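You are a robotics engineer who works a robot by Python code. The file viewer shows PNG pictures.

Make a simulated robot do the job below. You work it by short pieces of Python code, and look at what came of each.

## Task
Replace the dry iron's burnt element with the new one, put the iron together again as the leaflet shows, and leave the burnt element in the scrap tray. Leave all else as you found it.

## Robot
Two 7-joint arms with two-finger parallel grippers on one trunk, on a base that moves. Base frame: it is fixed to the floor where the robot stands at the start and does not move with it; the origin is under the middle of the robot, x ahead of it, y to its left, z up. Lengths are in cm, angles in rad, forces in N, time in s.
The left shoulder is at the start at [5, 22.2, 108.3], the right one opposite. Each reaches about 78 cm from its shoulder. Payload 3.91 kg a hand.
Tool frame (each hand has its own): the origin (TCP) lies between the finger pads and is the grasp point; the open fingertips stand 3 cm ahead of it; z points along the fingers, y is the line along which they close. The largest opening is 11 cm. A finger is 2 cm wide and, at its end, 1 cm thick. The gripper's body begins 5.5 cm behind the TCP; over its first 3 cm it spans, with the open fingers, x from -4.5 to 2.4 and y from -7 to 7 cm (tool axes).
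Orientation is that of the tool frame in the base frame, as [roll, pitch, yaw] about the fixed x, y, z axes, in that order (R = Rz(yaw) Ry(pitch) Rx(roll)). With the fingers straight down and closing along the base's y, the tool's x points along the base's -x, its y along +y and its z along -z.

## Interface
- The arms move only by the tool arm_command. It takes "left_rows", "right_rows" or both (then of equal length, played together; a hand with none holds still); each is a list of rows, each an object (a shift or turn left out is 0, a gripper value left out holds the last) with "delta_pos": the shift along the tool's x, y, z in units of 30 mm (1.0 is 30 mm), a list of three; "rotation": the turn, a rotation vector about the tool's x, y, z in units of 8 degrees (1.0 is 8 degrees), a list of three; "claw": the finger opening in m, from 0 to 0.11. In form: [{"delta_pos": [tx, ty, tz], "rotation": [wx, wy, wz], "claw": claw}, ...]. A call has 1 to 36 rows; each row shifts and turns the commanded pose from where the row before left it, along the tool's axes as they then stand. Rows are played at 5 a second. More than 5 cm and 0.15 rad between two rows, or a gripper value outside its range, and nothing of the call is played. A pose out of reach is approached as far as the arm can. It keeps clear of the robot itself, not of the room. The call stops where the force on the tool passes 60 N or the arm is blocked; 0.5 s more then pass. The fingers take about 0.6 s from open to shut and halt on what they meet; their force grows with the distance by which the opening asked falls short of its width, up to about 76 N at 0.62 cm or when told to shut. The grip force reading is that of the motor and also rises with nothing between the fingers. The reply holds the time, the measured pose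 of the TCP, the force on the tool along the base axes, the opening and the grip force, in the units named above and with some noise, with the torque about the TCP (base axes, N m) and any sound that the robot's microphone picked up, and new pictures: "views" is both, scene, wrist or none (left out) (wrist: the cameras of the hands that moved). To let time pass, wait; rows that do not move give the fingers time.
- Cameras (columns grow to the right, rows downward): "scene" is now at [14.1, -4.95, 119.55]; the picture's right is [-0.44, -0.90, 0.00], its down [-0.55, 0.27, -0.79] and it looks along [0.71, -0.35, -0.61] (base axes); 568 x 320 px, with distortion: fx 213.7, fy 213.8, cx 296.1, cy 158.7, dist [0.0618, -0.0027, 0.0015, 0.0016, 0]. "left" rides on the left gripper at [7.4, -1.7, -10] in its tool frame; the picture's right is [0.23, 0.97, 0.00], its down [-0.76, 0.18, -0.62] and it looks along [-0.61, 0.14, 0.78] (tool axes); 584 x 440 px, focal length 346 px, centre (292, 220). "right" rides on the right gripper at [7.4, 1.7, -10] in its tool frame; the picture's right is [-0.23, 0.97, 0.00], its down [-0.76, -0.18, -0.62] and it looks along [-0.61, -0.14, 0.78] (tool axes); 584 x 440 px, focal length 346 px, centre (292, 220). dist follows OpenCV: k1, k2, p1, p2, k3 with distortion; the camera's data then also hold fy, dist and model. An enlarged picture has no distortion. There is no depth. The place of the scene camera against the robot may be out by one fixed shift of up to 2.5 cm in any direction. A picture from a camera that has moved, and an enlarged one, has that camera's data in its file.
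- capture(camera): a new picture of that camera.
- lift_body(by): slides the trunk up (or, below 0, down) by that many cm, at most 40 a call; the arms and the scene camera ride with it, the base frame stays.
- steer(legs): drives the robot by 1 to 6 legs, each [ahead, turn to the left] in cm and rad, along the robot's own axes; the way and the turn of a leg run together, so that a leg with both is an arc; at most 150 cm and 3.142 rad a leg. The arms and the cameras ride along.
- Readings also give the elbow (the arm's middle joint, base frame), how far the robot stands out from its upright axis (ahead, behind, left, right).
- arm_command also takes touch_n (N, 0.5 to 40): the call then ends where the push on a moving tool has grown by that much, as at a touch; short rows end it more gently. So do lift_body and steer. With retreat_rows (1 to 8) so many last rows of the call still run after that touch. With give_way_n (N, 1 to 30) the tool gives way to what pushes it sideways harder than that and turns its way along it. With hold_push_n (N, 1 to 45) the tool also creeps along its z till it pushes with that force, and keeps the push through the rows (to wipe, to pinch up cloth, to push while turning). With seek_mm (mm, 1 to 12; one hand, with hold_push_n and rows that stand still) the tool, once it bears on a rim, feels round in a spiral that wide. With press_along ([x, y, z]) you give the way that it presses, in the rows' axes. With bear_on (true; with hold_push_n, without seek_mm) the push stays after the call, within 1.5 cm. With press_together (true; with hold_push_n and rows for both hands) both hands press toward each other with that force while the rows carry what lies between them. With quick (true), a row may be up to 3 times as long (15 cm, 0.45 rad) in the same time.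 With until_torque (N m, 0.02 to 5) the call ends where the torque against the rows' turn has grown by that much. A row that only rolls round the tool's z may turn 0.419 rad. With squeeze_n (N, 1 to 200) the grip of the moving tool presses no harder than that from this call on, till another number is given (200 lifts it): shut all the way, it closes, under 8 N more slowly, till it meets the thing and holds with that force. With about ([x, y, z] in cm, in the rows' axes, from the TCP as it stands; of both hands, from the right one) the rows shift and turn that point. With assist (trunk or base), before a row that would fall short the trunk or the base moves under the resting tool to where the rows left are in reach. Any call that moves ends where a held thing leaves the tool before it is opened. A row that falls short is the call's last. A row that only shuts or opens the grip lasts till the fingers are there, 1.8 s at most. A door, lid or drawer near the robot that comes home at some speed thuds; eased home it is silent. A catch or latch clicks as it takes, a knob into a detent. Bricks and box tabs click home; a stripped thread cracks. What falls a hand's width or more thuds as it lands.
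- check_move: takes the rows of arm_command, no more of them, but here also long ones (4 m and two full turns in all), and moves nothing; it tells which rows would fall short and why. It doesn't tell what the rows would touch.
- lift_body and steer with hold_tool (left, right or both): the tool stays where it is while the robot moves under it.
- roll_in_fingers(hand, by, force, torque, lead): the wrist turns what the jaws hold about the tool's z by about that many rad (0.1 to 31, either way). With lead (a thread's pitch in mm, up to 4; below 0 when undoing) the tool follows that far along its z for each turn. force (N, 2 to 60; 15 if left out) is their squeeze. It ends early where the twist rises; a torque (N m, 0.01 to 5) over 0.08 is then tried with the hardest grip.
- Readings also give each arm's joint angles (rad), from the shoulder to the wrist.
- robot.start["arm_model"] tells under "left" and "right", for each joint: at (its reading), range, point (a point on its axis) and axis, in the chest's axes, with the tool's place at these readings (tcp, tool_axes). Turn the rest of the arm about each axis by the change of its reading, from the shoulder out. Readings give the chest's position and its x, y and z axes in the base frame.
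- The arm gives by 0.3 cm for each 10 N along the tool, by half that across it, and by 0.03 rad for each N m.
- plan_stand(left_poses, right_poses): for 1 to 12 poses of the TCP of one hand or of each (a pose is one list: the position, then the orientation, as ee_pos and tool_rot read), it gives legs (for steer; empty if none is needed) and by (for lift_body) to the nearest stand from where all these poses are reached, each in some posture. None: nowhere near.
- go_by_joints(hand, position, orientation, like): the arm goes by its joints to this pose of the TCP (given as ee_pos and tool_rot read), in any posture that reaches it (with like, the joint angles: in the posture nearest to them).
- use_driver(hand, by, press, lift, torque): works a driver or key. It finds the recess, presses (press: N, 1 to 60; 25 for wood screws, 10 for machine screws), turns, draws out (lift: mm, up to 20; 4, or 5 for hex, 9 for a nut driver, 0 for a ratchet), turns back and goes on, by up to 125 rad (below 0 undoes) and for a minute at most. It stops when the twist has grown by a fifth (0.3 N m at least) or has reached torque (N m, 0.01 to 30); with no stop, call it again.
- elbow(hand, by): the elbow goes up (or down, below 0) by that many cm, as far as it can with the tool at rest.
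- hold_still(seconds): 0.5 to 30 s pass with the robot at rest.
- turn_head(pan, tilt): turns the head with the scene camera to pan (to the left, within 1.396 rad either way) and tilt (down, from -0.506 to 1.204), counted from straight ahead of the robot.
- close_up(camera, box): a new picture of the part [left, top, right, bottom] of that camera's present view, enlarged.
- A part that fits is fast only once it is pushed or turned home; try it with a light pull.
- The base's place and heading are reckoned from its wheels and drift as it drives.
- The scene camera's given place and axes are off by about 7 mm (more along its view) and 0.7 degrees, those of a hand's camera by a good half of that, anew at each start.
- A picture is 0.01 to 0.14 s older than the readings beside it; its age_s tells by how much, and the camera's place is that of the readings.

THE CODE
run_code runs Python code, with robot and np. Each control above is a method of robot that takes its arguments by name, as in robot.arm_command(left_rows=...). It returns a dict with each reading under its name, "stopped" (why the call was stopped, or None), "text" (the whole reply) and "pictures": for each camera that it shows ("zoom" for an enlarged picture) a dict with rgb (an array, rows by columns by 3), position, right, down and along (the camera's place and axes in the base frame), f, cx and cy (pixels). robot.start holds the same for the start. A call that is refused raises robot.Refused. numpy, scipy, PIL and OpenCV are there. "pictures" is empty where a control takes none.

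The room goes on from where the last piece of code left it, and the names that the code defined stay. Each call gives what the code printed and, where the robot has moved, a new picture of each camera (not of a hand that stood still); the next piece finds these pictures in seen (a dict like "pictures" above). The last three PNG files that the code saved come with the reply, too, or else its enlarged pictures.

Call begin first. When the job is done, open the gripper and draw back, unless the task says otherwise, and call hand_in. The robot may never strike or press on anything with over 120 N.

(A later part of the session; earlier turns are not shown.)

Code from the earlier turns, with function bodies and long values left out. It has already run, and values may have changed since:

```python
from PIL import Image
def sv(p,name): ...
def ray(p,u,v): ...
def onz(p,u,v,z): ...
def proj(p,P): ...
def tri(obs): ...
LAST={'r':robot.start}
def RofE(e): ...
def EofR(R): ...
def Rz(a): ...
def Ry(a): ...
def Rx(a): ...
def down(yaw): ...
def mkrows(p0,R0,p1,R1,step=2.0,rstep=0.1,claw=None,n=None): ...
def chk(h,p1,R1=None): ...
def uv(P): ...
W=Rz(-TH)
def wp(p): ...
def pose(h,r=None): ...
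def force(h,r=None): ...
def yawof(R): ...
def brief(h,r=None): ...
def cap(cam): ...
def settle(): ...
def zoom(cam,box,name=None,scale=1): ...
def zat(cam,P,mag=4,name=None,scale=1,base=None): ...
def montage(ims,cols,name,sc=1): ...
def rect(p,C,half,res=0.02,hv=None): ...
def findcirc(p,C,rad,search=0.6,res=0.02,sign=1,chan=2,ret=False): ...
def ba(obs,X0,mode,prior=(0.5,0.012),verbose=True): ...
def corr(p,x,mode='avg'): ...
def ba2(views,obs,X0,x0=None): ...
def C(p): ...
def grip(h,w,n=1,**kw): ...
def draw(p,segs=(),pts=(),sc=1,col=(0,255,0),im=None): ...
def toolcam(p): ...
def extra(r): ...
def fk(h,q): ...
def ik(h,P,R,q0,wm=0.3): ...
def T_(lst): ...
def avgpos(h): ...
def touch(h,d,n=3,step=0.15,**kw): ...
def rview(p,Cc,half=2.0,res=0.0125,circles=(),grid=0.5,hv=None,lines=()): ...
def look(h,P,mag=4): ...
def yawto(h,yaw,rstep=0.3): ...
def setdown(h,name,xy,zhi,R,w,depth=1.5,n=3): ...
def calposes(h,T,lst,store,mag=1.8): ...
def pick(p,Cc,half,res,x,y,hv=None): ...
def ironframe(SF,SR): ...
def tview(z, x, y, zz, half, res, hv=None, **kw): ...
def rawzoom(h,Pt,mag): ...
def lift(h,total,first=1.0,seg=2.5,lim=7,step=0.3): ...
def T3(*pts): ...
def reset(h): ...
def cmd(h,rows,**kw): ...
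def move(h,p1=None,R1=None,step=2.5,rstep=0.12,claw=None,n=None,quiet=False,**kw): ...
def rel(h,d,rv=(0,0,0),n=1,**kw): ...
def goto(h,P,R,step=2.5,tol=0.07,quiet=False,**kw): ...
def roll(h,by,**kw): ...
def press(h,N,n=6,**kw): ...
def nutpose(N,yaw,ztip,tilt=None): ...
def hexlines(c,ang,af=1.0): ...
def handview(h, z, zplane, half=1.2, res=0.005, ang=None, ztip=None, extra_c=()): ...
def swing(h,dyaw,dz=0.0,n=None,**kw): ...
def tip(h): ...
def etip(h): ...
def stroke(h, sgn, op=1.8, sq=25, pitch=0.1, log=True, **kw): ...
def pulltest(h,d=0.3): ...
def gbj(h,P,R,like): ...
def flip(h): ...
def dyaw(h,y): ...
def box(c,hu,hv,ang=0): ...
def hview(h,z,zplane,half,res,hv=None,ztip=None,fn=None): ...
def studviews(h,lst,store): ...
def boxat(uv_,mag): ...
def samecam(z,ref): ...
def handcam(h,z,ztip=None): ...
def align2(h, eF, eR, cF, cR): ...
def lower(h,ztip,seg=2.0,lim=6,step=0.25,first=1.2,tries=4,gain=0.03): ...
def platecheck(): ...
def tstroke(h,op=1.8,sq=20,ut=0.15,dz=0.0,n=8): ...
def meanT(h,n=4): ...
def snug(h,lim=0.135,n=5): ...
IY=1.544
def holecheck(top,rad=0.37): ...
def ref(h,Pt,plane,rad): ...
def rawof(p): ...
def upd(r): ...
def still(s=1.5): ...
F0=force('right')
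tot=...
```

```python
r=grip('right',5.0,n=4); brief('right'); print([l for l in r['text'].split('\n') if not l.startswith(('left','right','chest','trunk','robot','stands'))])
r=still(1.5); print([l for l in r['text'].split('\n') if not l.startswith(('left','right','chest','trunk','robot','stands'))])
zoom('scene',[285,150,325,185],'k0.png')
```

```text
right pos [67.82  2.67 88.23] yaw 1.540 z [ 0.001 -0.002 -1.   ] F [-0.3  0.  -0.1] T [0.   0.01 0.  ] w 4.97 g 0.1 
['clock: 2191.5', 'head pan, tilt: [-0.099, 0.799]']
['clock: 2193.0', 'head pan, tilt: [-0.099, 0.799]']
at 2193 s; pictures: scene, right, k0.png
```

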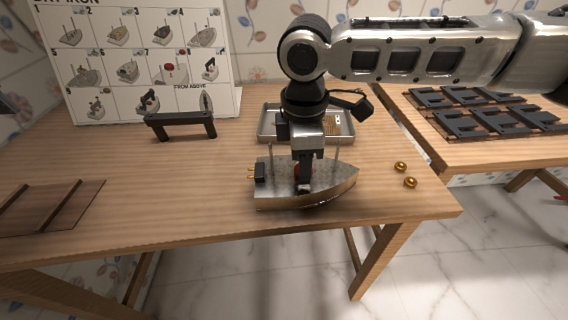

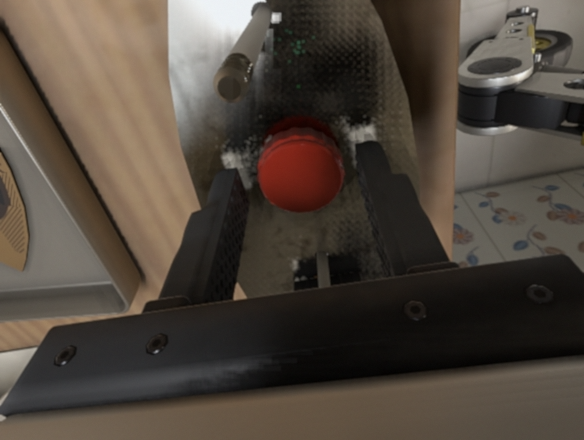

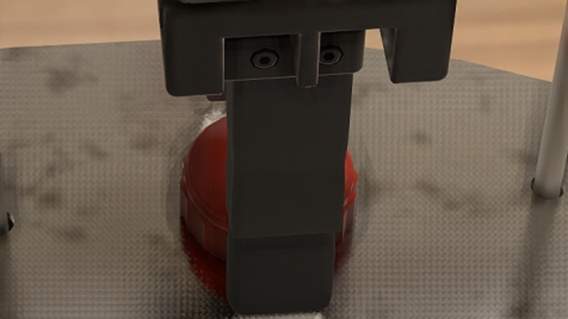

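```python
rel('right',[0,0,1.8],n=3); brief('right')
zr=rawzoom('right',[0,0,3+1.2],3.5)
a,q,c=hview('right',zr,85.9,2.5,0.0125,fn=lambda c,ang:([(c,1.8),(c,0.1)],[]))
Image.fromarray(a).save('k2.png'); print(c)
zoom('scene',[285,150,325,185],'k0.png')
grip('right',0.2,squeeze_n=10); brief('right')
r=touch('right',[0,0,-1.6],n=3,step=0.08)
r=press('right',8,n=8)
r=still(0.8); brief('right')
zoom('scene',[285,150,325,185],'k1.png')
```

```text
right pos [67.73  2.72 90.  ] yaw 1.540 z [ 0.001 -0.002 -1.   ] F [-0.9 -0.3  0.5] T [-0.04  0.01  0.02] w 4.97 g 0.0 
[67.733  2.715 85.9  ]
right pos [67.8   2.62 89.99] yaw 1.540 z [ 0.001 -0.002 -1.   ] F [ 0.  -0.  -0.1] T [ 0.03 -0.02 -0.01] w 0.01 g 22.8 
right pos [67.7   2.63 89.  ] yaw 1.540 z [ 0.001 -0.002 -1.   ] F [-0.3 -0.4  1.3] T [-0.02  0.01  0.03] w 0.01 g 22.4 STOP:stopped in row 17 (right hand): the force on the tool changed by as much as was asked; the commanded pose now lies on the row's line, as far along as the tool got
right pos [67.71  2.65 88.98] yaw 1.543 z [ 0.006 -0.002 -1.   ] F [-0.8 -0.6  7.7] T [-0.06  0.05 -0.04] w 0.01 g 22.8 
["right joints allow a turn about the tool's z of: [3.142, -2.618]"]
right pos [67.71  2.65 88.98] yaw 1.543 z [ 0.006 -0.002 -1.   ] F [-0.7 -0.5  8.2] T [-0.02  0.   -0.01] w 0.01 g 22.7
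at 2204 s; pictures: scene, right, k2.png, k0.png, k1.png
```

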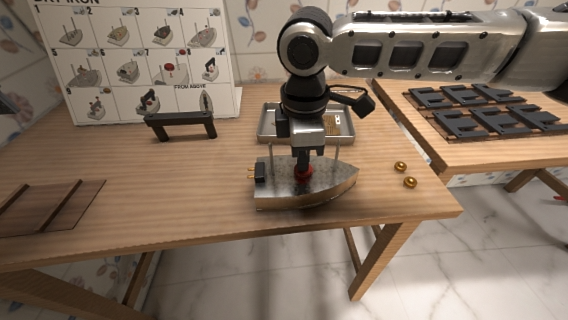

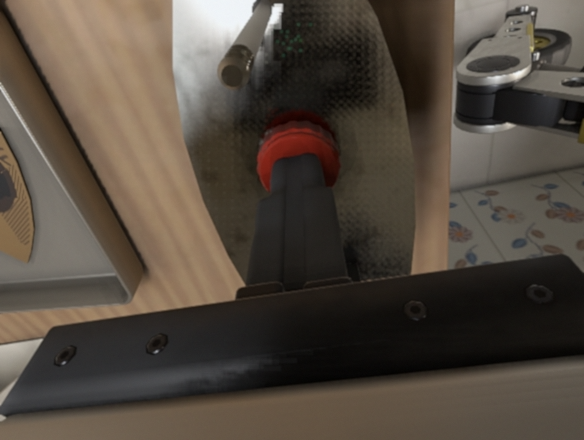

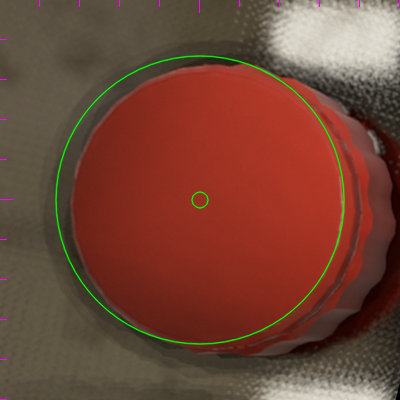

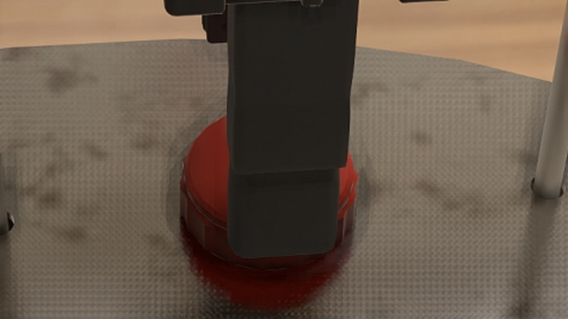

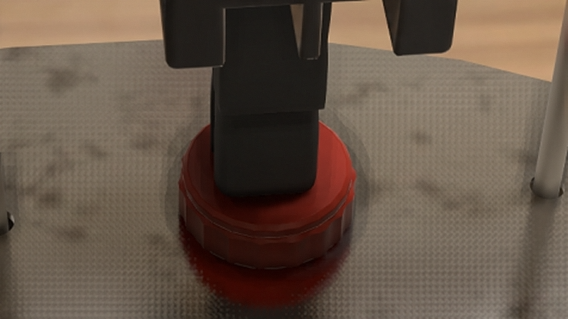

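```python
reset('left')
for yaw,P in [(4.71+0.45,[58.5,21,86.0]),(4.71+0.6,[57,18,86.0])]:
    for s in (1,-1):
        R=down(yaw)@Ry(s*0.85); cam=np.array(P)+R@np.array([7.4,-1.7,-10])
        print(yaw,s,R[:,2].round(2),cam.round(1))
```

```text
5.16 1 [-0.33  0.68 -0.66] [58.1 17.9 98.2]
5.16 -1 [ 0.33 -0.68 -0.66] [51.6 31.4 87. ]
5.31 1 [-0.42  0.62 -0.66] [57.1 14.9 98.2]
5.31 -1 [ 0.42 -0.62 -0.66] [48.6 27.3 87. ]
at 2204 s; pictures: none, as the robot has not moved
```

```python
RL=down(5.16)@Ry(-0.85)
print(chk('left',[58.5,23,96],RL)); print(chk('left',[58.5,21,86],RL))
```

```text
every row is in reach
every row is in reach
at 2204 s; pictures: scene
```

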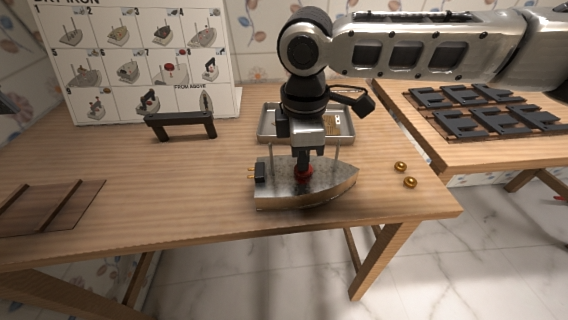

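```python
goto('left',[58.5,23,96],RL,claw=0.09 if False else None)
grip('left',9)
print('elbow',W@np.array(LAST['r']['left_elbow']))
goto('left',[58.5,21,87],RL,step=1.0,touch_n=6)
print('elbow',W@np.array(LAST['r']['left_elbow'])); brief('right')
b=C(cap('left'))
zl=zat('left',[67.7,2.45,85.2],6,'k0.png',2,base=b)
```

```text
left pos [58.49 23.12 96.11] yaw -1.125 z [ 0.322 -0.681 -0.658] F [-0.3  0.1  0.9] T [ 0.04 -0.01  0.02] w 4.63 g 0.1 
elbow [ 36.564  60.083 107.83 ]
left pos [58.36 20.98 86.87] yaw -1.123 z [ 0.326 -0.676 -0.661] F [-0.9 -0.1 -1.7] T [-0.02  0.   -0.01] w 9.01 g 0.0 
elbow [ 39.187  59.354 105.3  ]
right pos [67.73  2.61 88.98] yaw 1.543 z [ 0.006 -0.    -1.   ] F [-0.8  0.5  5.5] T [0.01 0.04 0.02] w 0.01 g 22.5
at 2212 s; pictures: scene, left, k0.png
```

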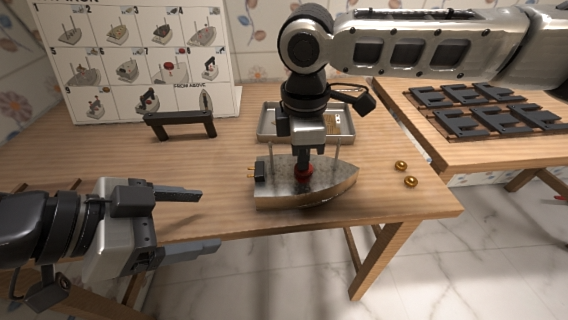

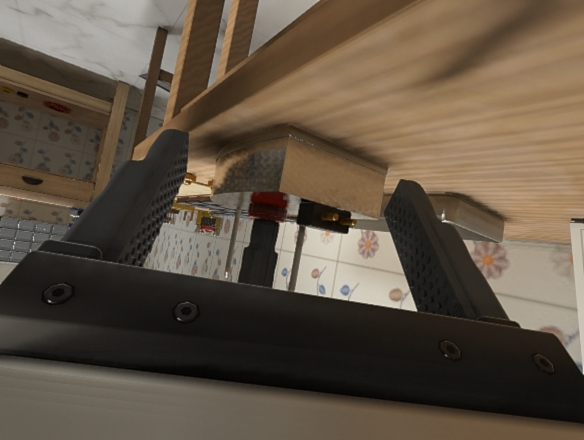

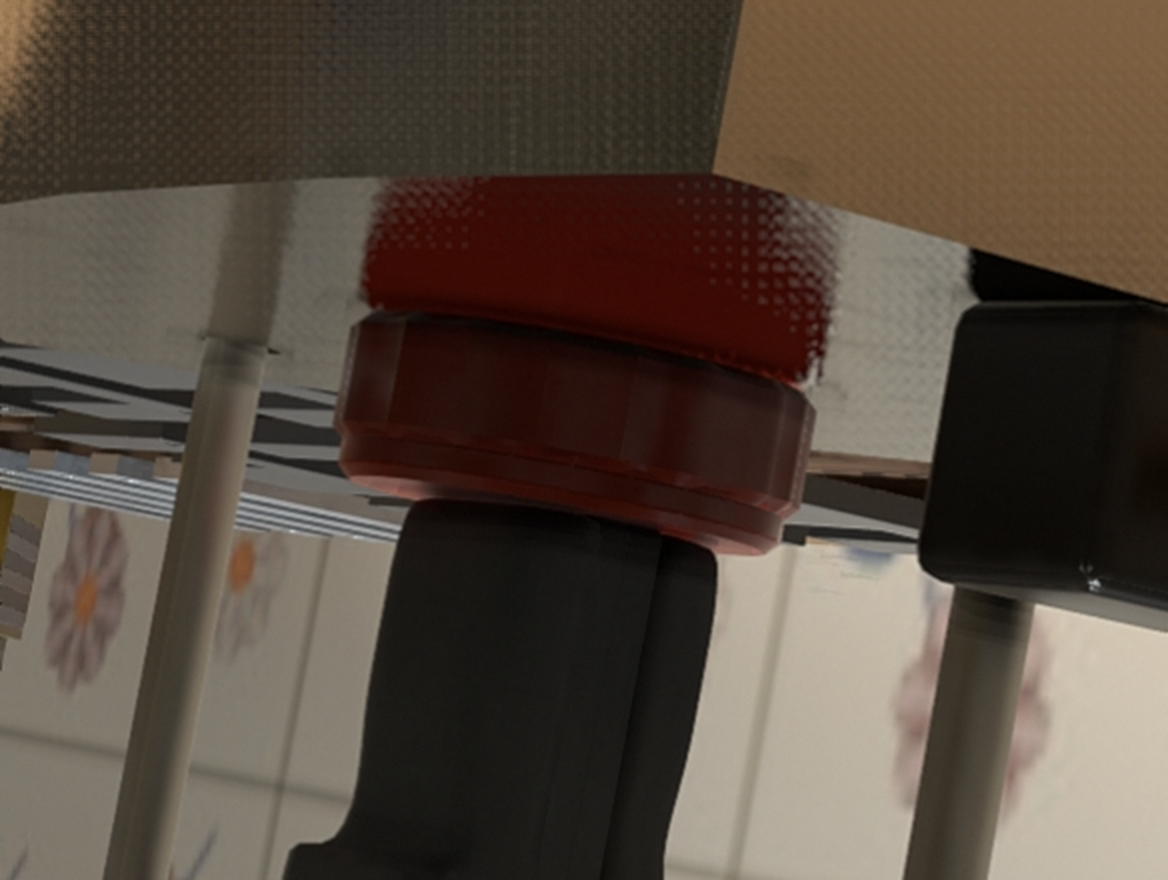

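```python
def upright(p,name,scale=2):
    im=np.asarray(p['rgb']).astype(np.uint8); up=np.array([-p['right'][2],-p['down'][2]]) # world down in picture
    ang=np.degrees(np.arctan2(up[0],up[1]))
    I=Image.fromarray(im).resize((int(im.shape[1]*scale),int(im.shape[0]*scale)),Image.LANCZOS).rotate(-ang,Image.BICUBIC)
    I.save(name); return I
upright(zl,'k0.png')
rel('right',[0,0,1.5],n=4); brief('right')
b=C(cap('left'))
zl2=zat('left',[67.7,2.45,85.2],6,base=b); upright(zl2,'k1.png')
zl3=zat('left',[65,9,82],2.5,base=b); upright(zl3,'k2.png')
```

```text
right pos [67.78  2.48 90.06] yaw 1.542 z [ 0.001 -0.002 -1.   ] F [ 0.2 -0.6  0.3] T [-0.02  0.04  0.  ] w 0.01 g 22.7
at 2213 s; pictures: scene, right, k0.png, k1.png, k2.png
```

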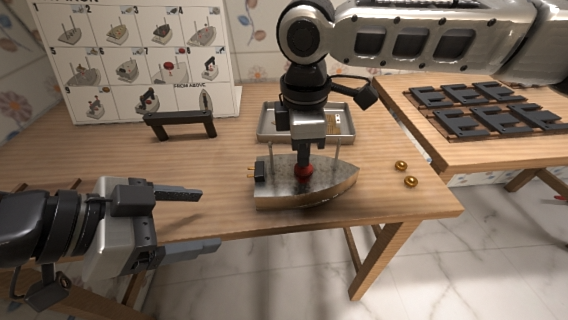

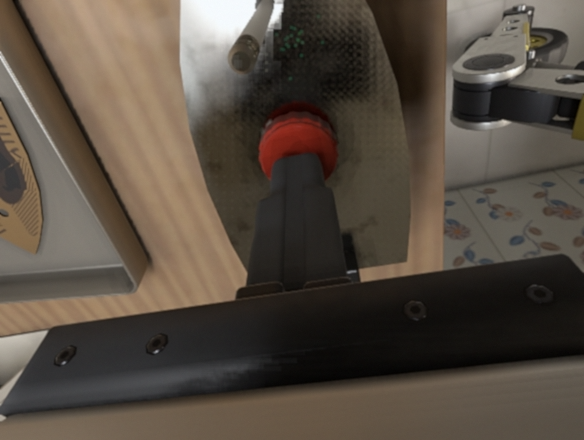

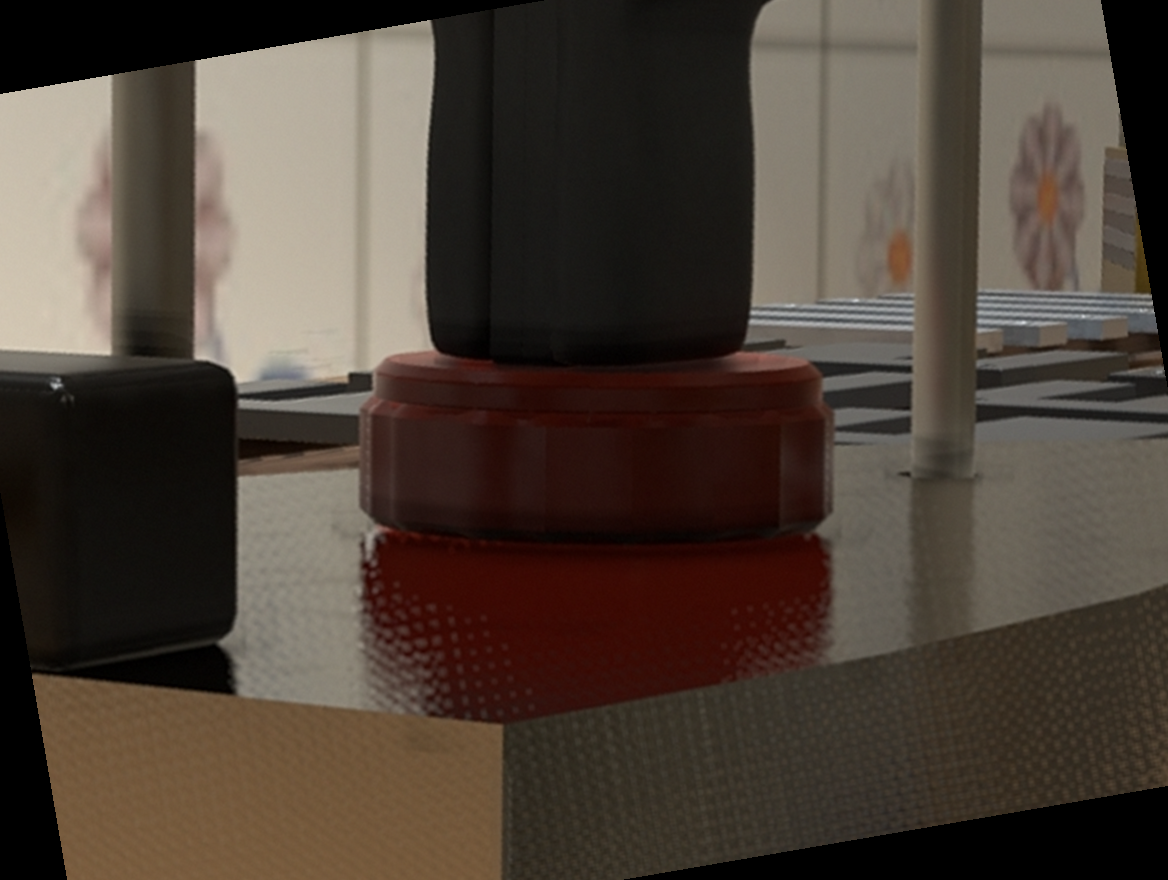

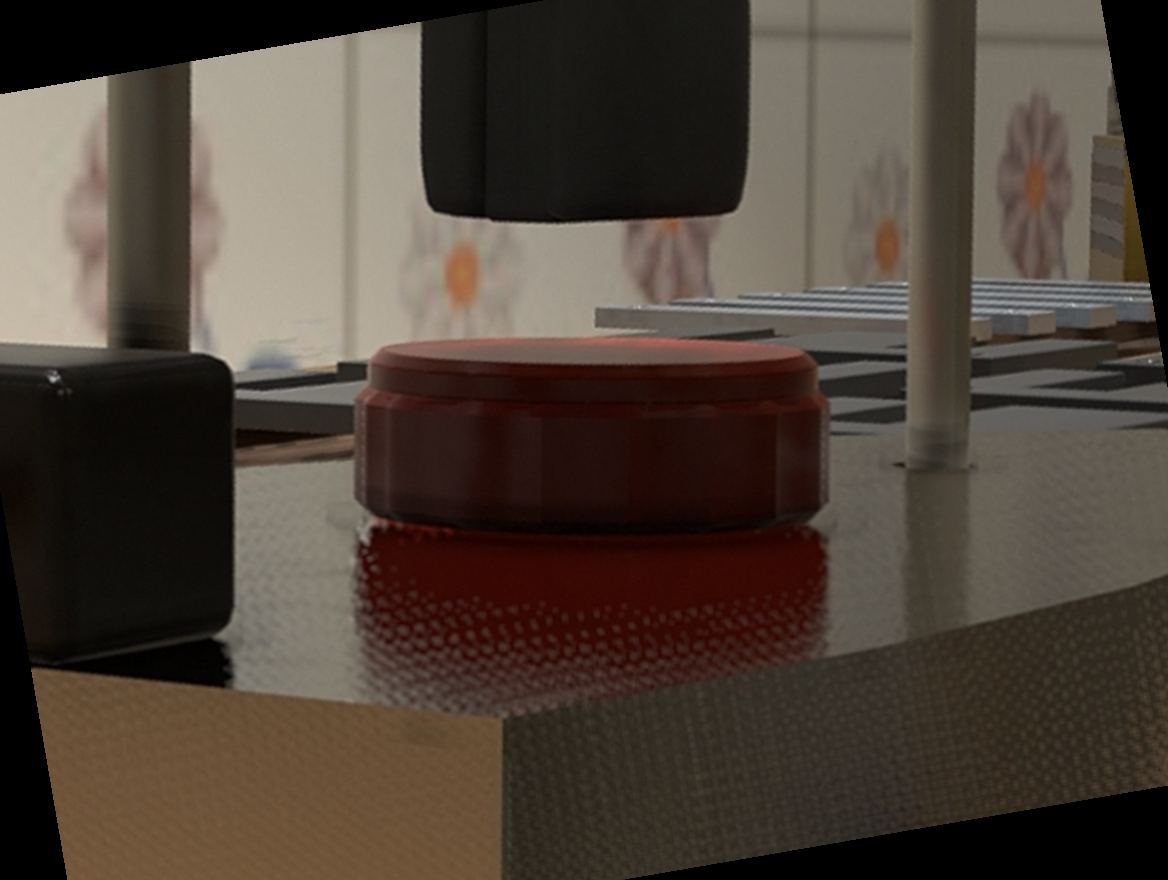

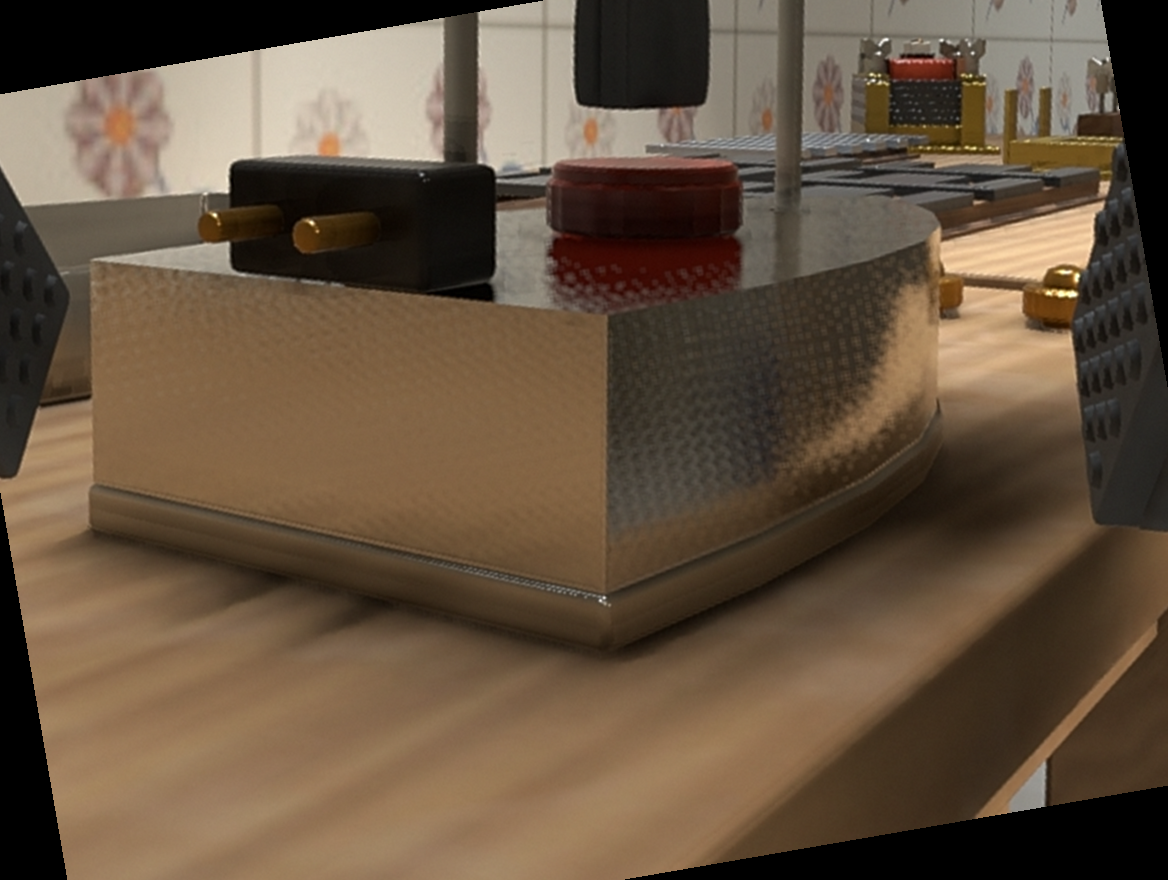

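```python
HEARD=[]
def upd(r):
    if 'left_ee_pos' in r: LAST['r']=r
    for l in r['text'].split('\n'):
        if l.startswith('heard'): print('   <<',l,'at',r.get('clock'),'>>'); HEARD.append((r.get('clock'),l))
    return r
grip('right',4.8)
def knobcentre(fn='k2.png',zt=85.9):
    zr=rawzoom('right',[0,0,etip('right')[2]-zt+3],3.5)
    a,q,c=hview('right',zr,zt,2.5,0.0125,fn=lambda c,ang:([(c,1.72),(c,0.1)],[]))
    if fn: Image.fromarray(a).save(fn)
    im=rect(q,c,2.5,0.0125).astype(float); m=(im[...,0]>1.9*im[...,1])&(im[...,0]>90)
    ys,xs=np.nonzero(m); col=m[:,120:230]; rows=np.nonzero(col.sum(1)>8)[0]; left=np.nonzero(m[150:250].sum(0)>8)[0].min()
    du=2.5-((rows.min()+rows.max())/2+0.5)*0.0125; dv=2.5-left*0.0125-1.70
    print('knob off',round(du,3),round(dv,3),'dia',(rows.max()-rows.min())*0.0125); return np.array([du,dv,0])
e=knobcentre()
```

```text
knob off 0.0 -0.075 dia 3.5625
at 2214 s; pictures: scene, right, k2.png
```

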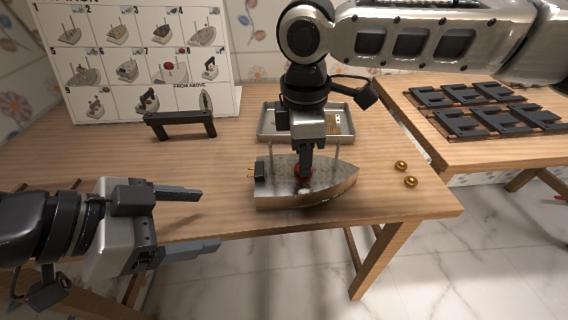

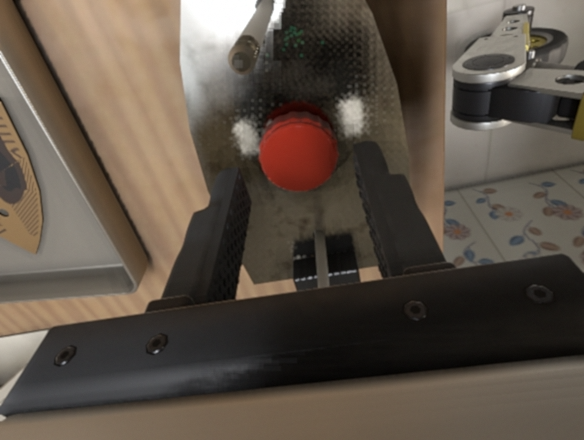

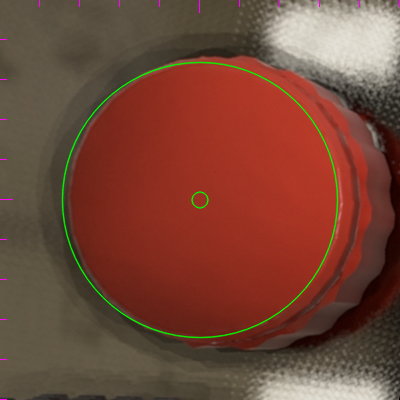

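```python
rel('right',[0,-0.06,-2.0],n=6,touch_n=4); brief('right')
grip('right',3.95); grip('right',0,squeeze_n=2); brief('right')
rel('right',[0,0,-0.04],n=1)
ROT=0.0
def sweep(step,n):
    global ROT
    for k in range(n):
        h0=len(HEARD); r=rel('right',[0,0,0],[0,0,step],n=2); ROT+=step; settle(); print(round(ROT,2),end=' '); brief('right')
        if len(HEARD)>h0 or abs(LAST['r']['right_torque'][2])>0.11 or np.linalg.norm(force('right'))>4: return True
    return False
zl2=zat('left',[67.7,2.45,85.2],6); upright(zl2,'k0.png',1)
s=sweep(-0.05,7)
zl2=zat('left',[67.7,2.45,85.2],6); upright(zl2,'k1.png',1)
```

```text
right pos [67.71  2.56 88.03] yaw 1.542 z [ 0.002 -0.002 -1.   ] F [-0.1 -0.7 -0.7] T [-0.    0.01 -0.02] w 4.8 g 0.0 
right pos [67.74  2.57 87.99] yaw 1.542 z [ 0.002 -0.002 -1.   ] F [0.  0.2 0. ] T [-0.02 -0.02 -0.01] w 3.75 g 8.4 
-0.05 right pos [67.73  2.53 88.16] yaw 1.497 z [-0.001 -0.002 -1.   ] F [-1.9 -0.   0.1] T [0.01 0.13 0.01] w 3.75 g 8.0 
-0.1 right pos [67.7   2.54 88.15] yaw 1.443 z [ 0.    -0.001 -1.   ] F [-0.3  0.1 -0.1] T [0.01 0.06 0.04] w 3.75 g 7.3 
-0.15 right pos [67.69  2.5  88.14] yaw 1.395 z [ 0.001 -0.002 -1.   ] F [-0.1  0.9  0. ] T [0.05 0.01 0.04] w 3.75 g 8.6 
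-0.2 right pos [67.71  2.5  88.14] yaw 1.349 z [-0.002 -0.002 -1.   ] F [-0.3  0.6 -0.1] T [-0.03 -0.03  0.04] w 3.75 g 8.1 
-0.25 right pos [67.71  2.5  88.14] yaw 1.295 z [-0.002  0.    -1.   ] F [0.1 0.2 0.1] T [-0.01 -0.02  0.06] w 3.75 g 7.6 
-0.3 right pos [67.71  2.5  88.13] yaw 1.244 z [-0.002 -0.001 -1.   ] F [0.2 0.5 0.6] T [-0.02  0.01  0.03] w 3.75 g 8.2 
-0.35 right pos [67.74  2.51 88.12] yaw 1.199 z [-0.004 -0.004 -1.   ] F [-2.4  0.4  0.1] T [0.04 0.17 0.06] w 3.75 g 7.6
at 2227 s; pictures: scene, right, k0.png, k1.png
```

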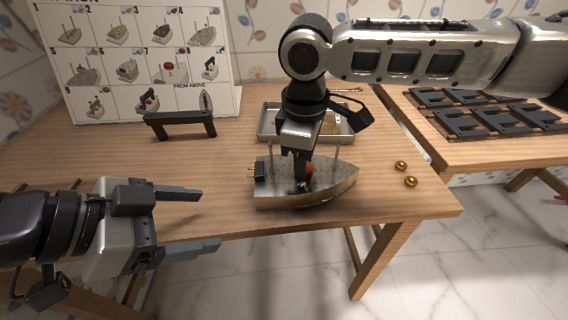

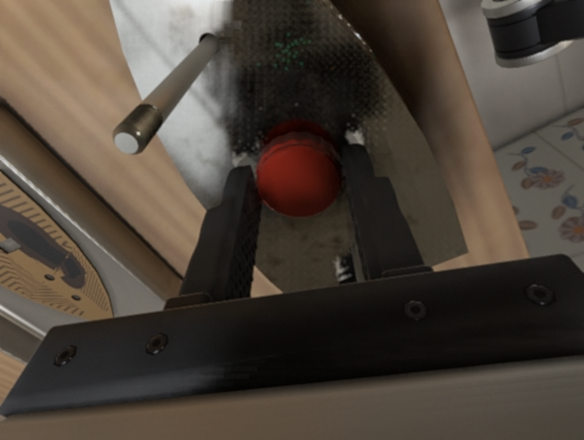

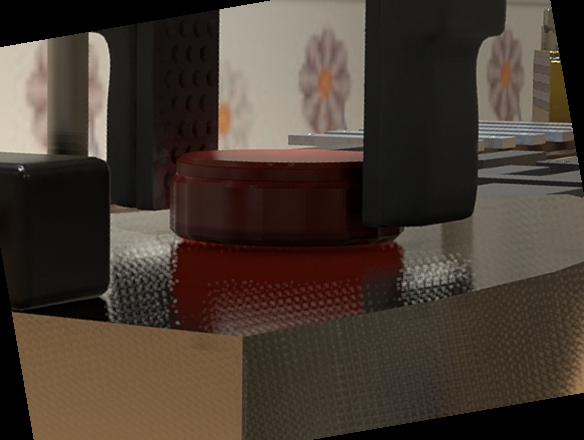

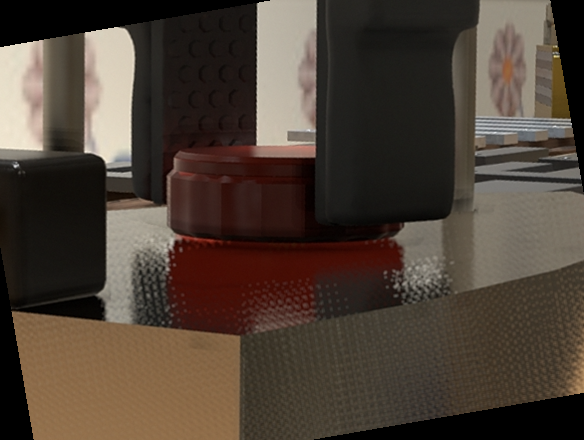

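```python
def sweepP(step,n,N=2.0):
    global ROT
    for k in range(n):
        h0=len(HEARD); R=pose('right')[1]
        row={'rotation':[0,0,float(-step/2/np.radians(8))]}
        r=cmd('right',[row,row,{},{}],hold_push_n=N); ROT+=step; print(round(ROT,2),end=' '); brief('right')
        if len(HEARD)>h0 or abs(LAST['r']['right_torque'][2])>0.14 or np.linalg.norm(force('right')[:2])>4: return True
    return False
press('right',2,n=5)
s=sweepP(0.07,10)
zl2=zat('left',[67.7,2.45,85.2],6); upright(zl2,'k1.png',1)
```

```text
right pos [67.71  2.52 88.11] yaw 1.197 z [ 0.001 -0.004 -1.   ] F [-1.1  0.1  1.7] T [0.02 0.04 0.  ] w 3.75 g 7.4 
["right joints allow a turn about the tool's z of: [2.967, -2.967]"]
-0.28 right pos [67.73  2.51 88.11] yaw 1.262 z [-0.002 -0.002 -1.   ] F [-0.3  0.   1.8] T [ 0.01 -0.02 -0.02] w 3.75 g 8.1 
-0.21 right pos [67.73  2.52 88.11] yaw 1.330 z [-0.001 -0.002 -1.   ] F [-0.8  0.1  2.1] T [-0.   -0.01 -0.04] w 3.75 g 7.9 
-0.14 right pos [67.7   2.53 88.11] yaw 1.403 z [ 0.003 -0.002 -1.   ] F [-0.9  0.   3. ] T [0.01 0.03 0.  ] w 3.75 g 7.5 
-0.07 right pos [67.72  2.53 88.11] yaw 1.475 z [-0.001 -0.002 -1.   ] F [-2.1  0.2  2.2] T [-0.03 -0.   -0.06] w 3.75 g 8.2 
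0.0 right pos [67.72  2.53 88.11] yaw 1.543 z [-0.001 -0.001 -1.   ] F [-0.9 -0.2  2.5] T [-0.03 -0.   -0.02] w 3.75 g 7.9 
0.07 right pos [67.71  2.53 88.11] yaw 1.614 z [ 0.002 -0.002 -1.   ] F [-2.1  0.5  1.9] T [-0.02  0.08 -0.06] w 3.75 g 7.5 
0.14 right pos [67.72  2.53 88.11] yaw 1.685 z [-0.    -0.001 -1.   ] F [-0.8 -0.1  2.8] T [-0.03  0.02 -0.06] w 3.75 g 7.3 
0.21 right pos [67.74  2.52 88.11] yaw 1.757 z [-0.001 -0.002 -1.   ] F [-1.8  0.3  2.5] T [ 0.    0.07 -0.04] w 3.75 g 7.6 
0.28 right pos [67.74  2.52 88.11] yaw 1.824 z [ 0.    -0.002 -1.   ] F [-1.8  0.3  1.6] T [ 0.02  0.13 -0.03] w 3.75 g 7.8 
0.35 right pos [67.73  2.53 88.11] yaw 1.893 z [-0.002 -0.001 -1.   ] F [-0.7 -0.2  2.1] T [-0.05  0.01 -0.04] w 3.75 g 7.8
at 2238 s; pictures: scene, right, k1.png
```

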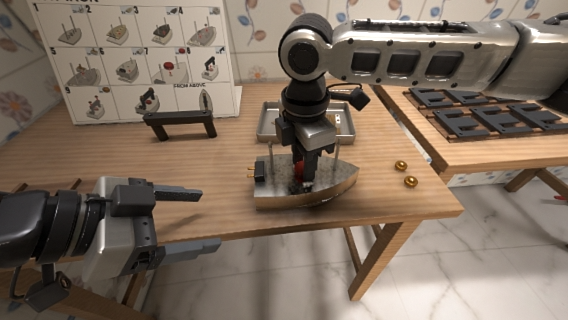

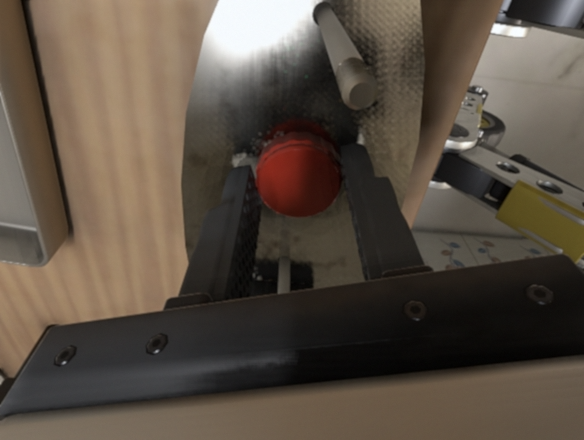

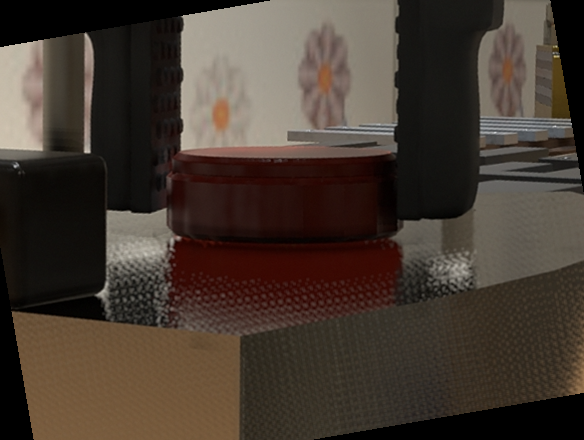

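```python
s=sweepP(-0.0875,4)
grip('right',0,squeeze_n=18); brief('right')
r=still(1); brief('right'); zs0=pose('right')[0][2]
tot=0
for d in [0.4,0.4,0.3,0.3,0.3]:
    h0=len(HEARD); rel('right',[0,0,d],n=3); tot+=d; r=still(0.8); print(round(tot,2),end=' '); brief('right')
    if force('right')[2]<-4 or len(HEARD)>h0: break
zl3=zat('left',[66,6,84],2.5); upright(zl3,'k1.png',1.5)
zoom('scene',[250,135,365,220],'k0.png')
```

```text
0.26 right pos [67.72  2.53 88.11] yaw 1.807 z [ 0.001 -0.002 -1.   ] F [-0.6  0.   2.4] T [-0.03  0.02 -0.01] w 3.75 g 8.1 
0.18 right pos [67.73  2.53 88.11] yaw 1.726 z [ 0.    -0.005 -1.   ] F [-1.9 -0.3  2.4] T [-0.01 -0.02  0.04] w 3.75 g 8.0 
0.09 right pos [67.73  2.51 87.98] yaw 1.639 z [ 0.002 -0.004 -1.   ] F [-1.7  0.1  2.4] T [0.01 0.06 0.06] w 3.75 g 7.3 
0.0 right pos [67.74  2.5  87.98] yaw 1.547 z [-0.003 -0.003 -1.   ] F [-1.4  0.   1.5] T [0.02 0.05 0.02] w 3.75 g 7.1 
right pos [67.74  2.5  87.98] yaw 1.547 z [-0.003 -0.003 -1.   ] F [-0.7  0.4  2.6] T [-0.05  0.01  0.01] w 3.69 g 13.3 
right pos [67.74  2.5  87.98] yaw 1.547 z [-0.003 -0.003 -1.   ] F [-0.6 -0.3  2.7] T [ 0.   -0.01  0.08] w 3.69 g 13.2 
0.4 right pos [67.74  2.4  88.13] yaw 1.552 z [-0.004 -0.003 -1.   ] F [-0.5  1.2 -1.7] T [0.02 0.04 0.02] w 3.69 g 13.1 
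0.8 right pos [67.75  2.49 88.56] yaw 1.549 z [-0.002 -0.004 -1.   ] F [-0.1 -0.  -0.5] T [-0.    0.03  0.03] w 3.69 g 12.9 
1.1 right pos [67.66  2.36 88.92] yaw 1.549 z [-0.002 -0.002 -1.   ] F [-0.5  1.1 -3.5] T [ 0.03 -0.06  0.  ] w 3.69 g 12.9 
1.4 right pos [67.79  2.54 89.07] yaw 1.549 z [-0.002 -0.004 -1.   ] F [-0.2  0.1 -3.3] T [-0.06  0.04 -0.01] w 3.69 g 13.4 
1.7 right pos [67.75  2.49 89.45] yaw 1.549 z [-0.002 -0.004 -1.   ] F [-0.1 -0.1 -3.3] T [ 0.   -0.05 -0.04] w 3.69 g 12.8
at 2253 s; pictures: scene, right, k1.png, k0.png
```

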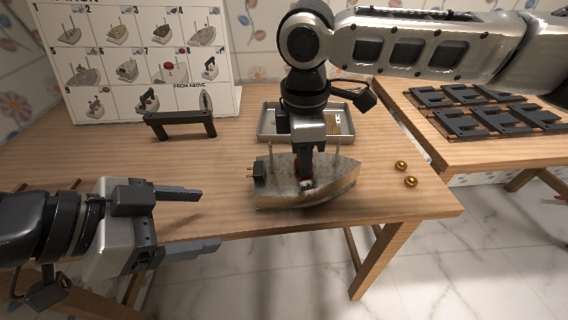

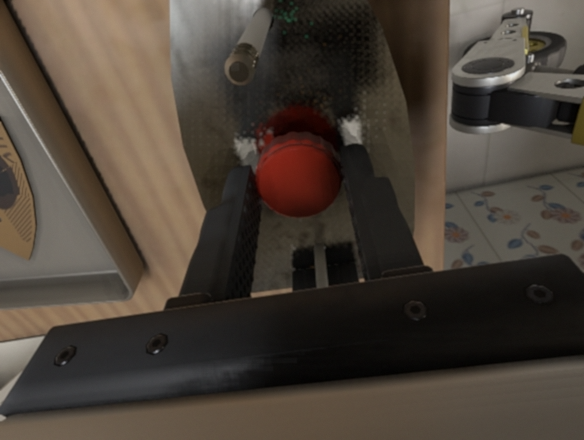

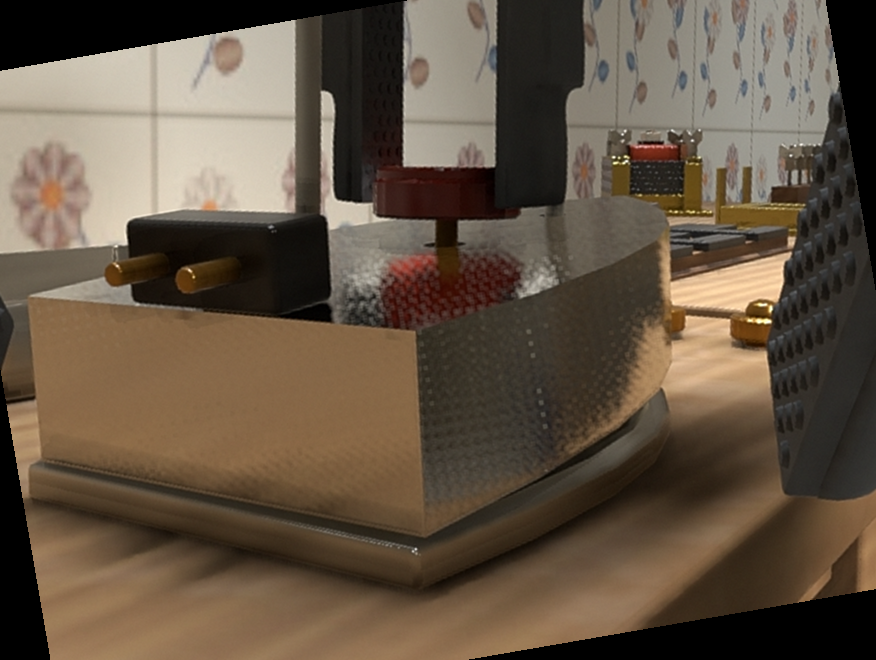

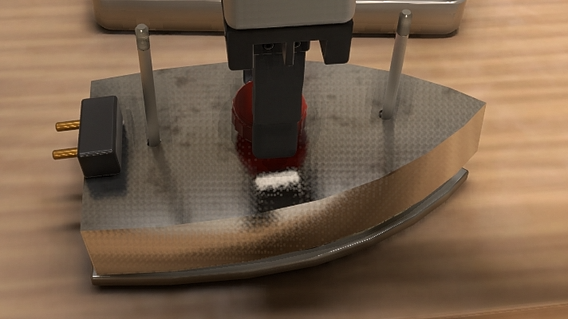

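```python
for d in [0.3,0.3,0.25,0.2,0.15]:
    h0=len(HEARD); rel('right',[0,0,-d],n=3); tot-=d; r=still(0.8); print(round(tot,2),end=' '); brief('right')
    if force('right')[2]>1.0 or len(HEARD)>h0: break
zl2=zat('left',[67.7,2.45,85.2],6); upright(zl2,'k0.png',1)
zl3=zat('left',[66,6,84],2.5); upright(zl3,'k1.png',1.5)
```

```text
1.4 right pos [67.67  2.53 89.12] yaw 1.549 z [-0.002 -0.004 -1.   ] F [ 0.1 -0.1 -3.2] T [-0.03 -0.01  0.02] w 3.69 g 13.3 
1.1 right pos [67.7   2.48 88.93] yaw 1.549 z [-0.002 -0.004 -1.   ] F [-0.3  0.2 -3. ] T [-0.01 -0.02  0.02] w 3.69 g 13.7 
0.85 right pos [67.78  2.53 88.7 ] yaw 1.549 z [-0.002 -0.004 -1.   ] F [-0.2 -0.2 -2.5] T [-0.02 -0.03 -0.02] w 3.69 g 13.0 
0.65 right pos [67.74  2.54 88.53] yaw 1.549 z [-0.002 -0.004 -1.   ] F [-0.1  0.   0.2] T [0.02 0.02 0.01] w 3.69 g 13.5 
0.5 right pos [67.71  2.53 88.48] yaw 1.548 z [-0.004 -0.003 -1.   ] F [-0.9 -0.2  1.8] T [ 0.01  0.04 -0.01] w 3.69 g 13.0
at 2261 s; pictures: scene, right, k0.png, k1.png
```

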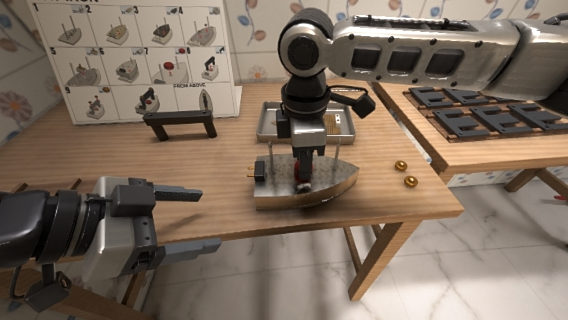

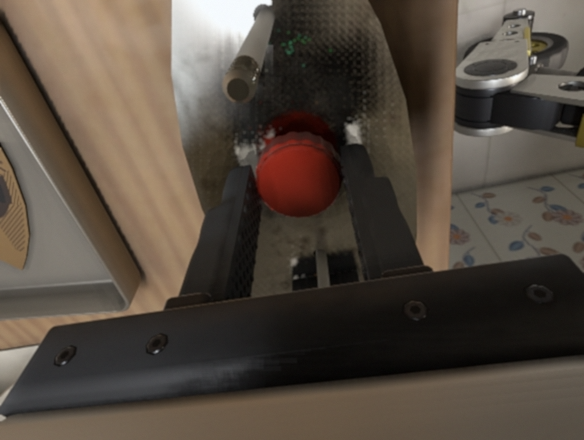

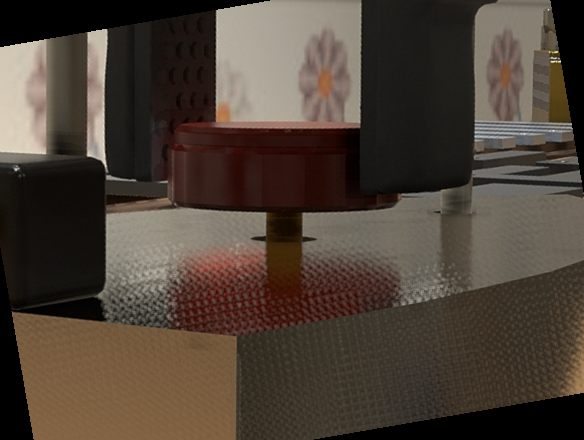

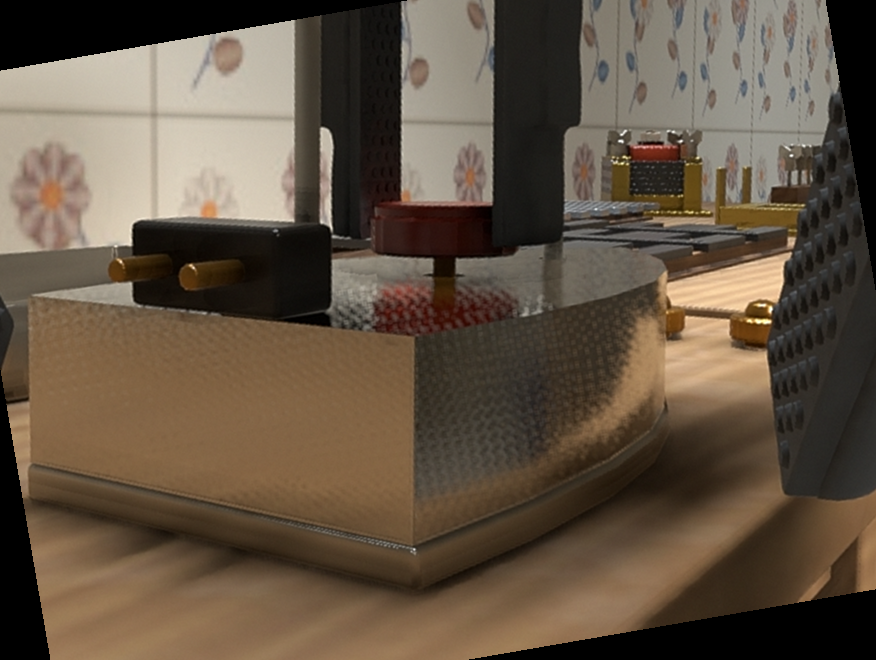

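```python
rel('right',[-0.06,-0.01,0],n=1); r=still(1.0); brief('right')
if force('right')[2]<0.6:
    rel('right',[0,0,-0.06],n=1); r=still(1.0); brief('right')
zl2=zat('left',[67.7,2.45,85.2],6); upright(zl2,'k0.png',1)
```

```text
right pos [67.64  2.52 88.29] yaw 1.550 z [ 0.003 -0.003 -1.   ] F [ 1.  -0.2  1.2] T [ 0.03 -0.05  0.02] w 3.69 g 13.4
at 2262 s; pictures: scene, k0.png
```

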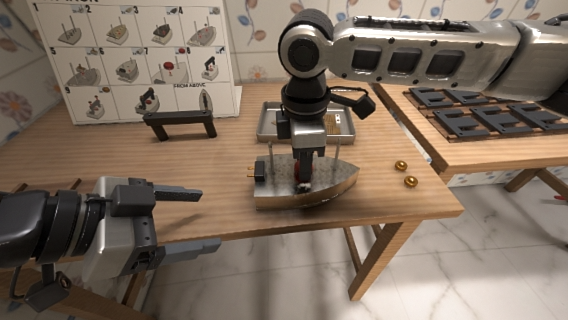

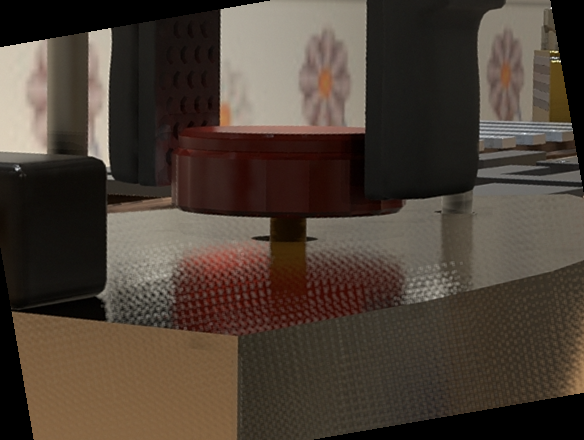

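```python
rel('right',[0.035,0,-0.04],n=1); r=still(1.0); brief('right')
r=grip('right',5.0,n=4); brief('right'); r=still(1.5)
zl2=zat('left',[67.7,2.45,85.2],6); upright(zl2,'k0.png',1)
```

```text
right pos [67.63  2.52 88.28] yaw 1.550 z [ 0.003 -0.003 -1.   ] F [ 1.1 -0.2  0.3] T [-0.   -0.02 -0.01] w 3.69 g 13.4 
right pos [67.73  2.46 88.28] yaw 1.550 z [ 0.001 -0.003 -1.   ] F [ 0.2 -0.1  0.2] T [0.03 0.   0.01] w 5.0 g 0.1
at 2266 s; pictures: scene, right, k0.png
```

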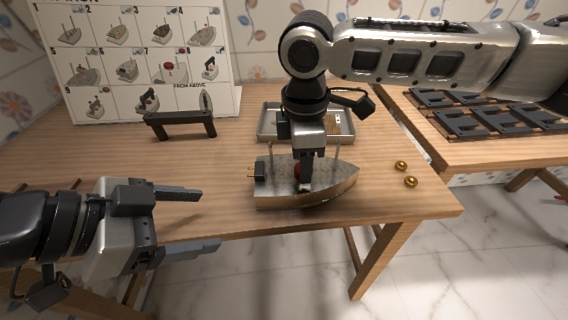

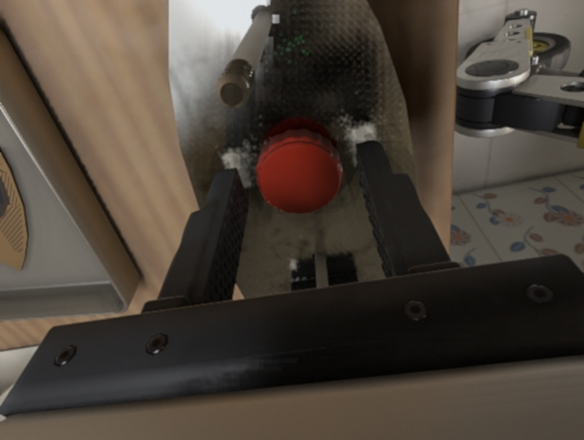

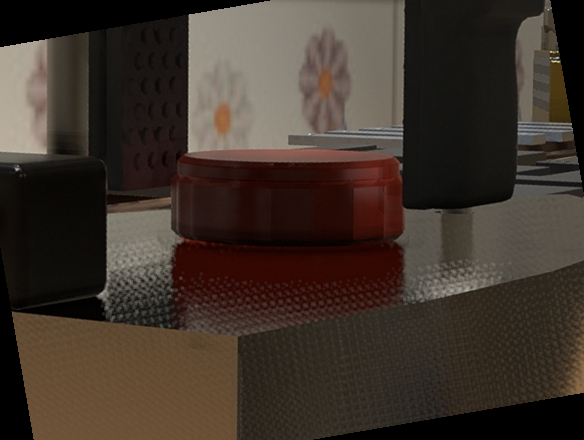

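```python
RH=down(IY+np.pi)@Ry(-1.05)
goto('left',[60,23,92],RL,step=1.5)
print(chk('left',[68.2,22,90],RH))
goto('left',[68.2,22,90],RH,step=1.5,touch_n=8)
grip('left',6.2)
print(chk('left',[67.9,8.7,87],RH))
goto('left',[68.05,15,89.5],RH,step=1.0,touch_n=6)
zoom('scene',[170,100,365,230],'k0.png',1.5)
```

```text
left pos [59.92 22.9  92.12] yaw -1.122 z [ 0.326 -0.674 -0.663] F [ 0.8 -0.2  0.6] T [-0.03  0.01 -0.02] w 9.01 g 0.0 
every row is in reach
left pos [68.06 21.89 89.94] yaw -1.598 z [-0.019 -0.868 -0.497] F [ 0.1 -0.2  0.7] T [-0.01 -0.02  0.06] w 9.01 g 0.0 
every row is in reach
left pos [67.83 15.26 89.52] yaw -1.601 z [-0.023 -0.867 -0.498] F [0.1 0.7 0.2] T [-0.02  0.02 -0.01] w 6.21 g 0.1
at 2276 s; pictures: scene, left, k0.png
```

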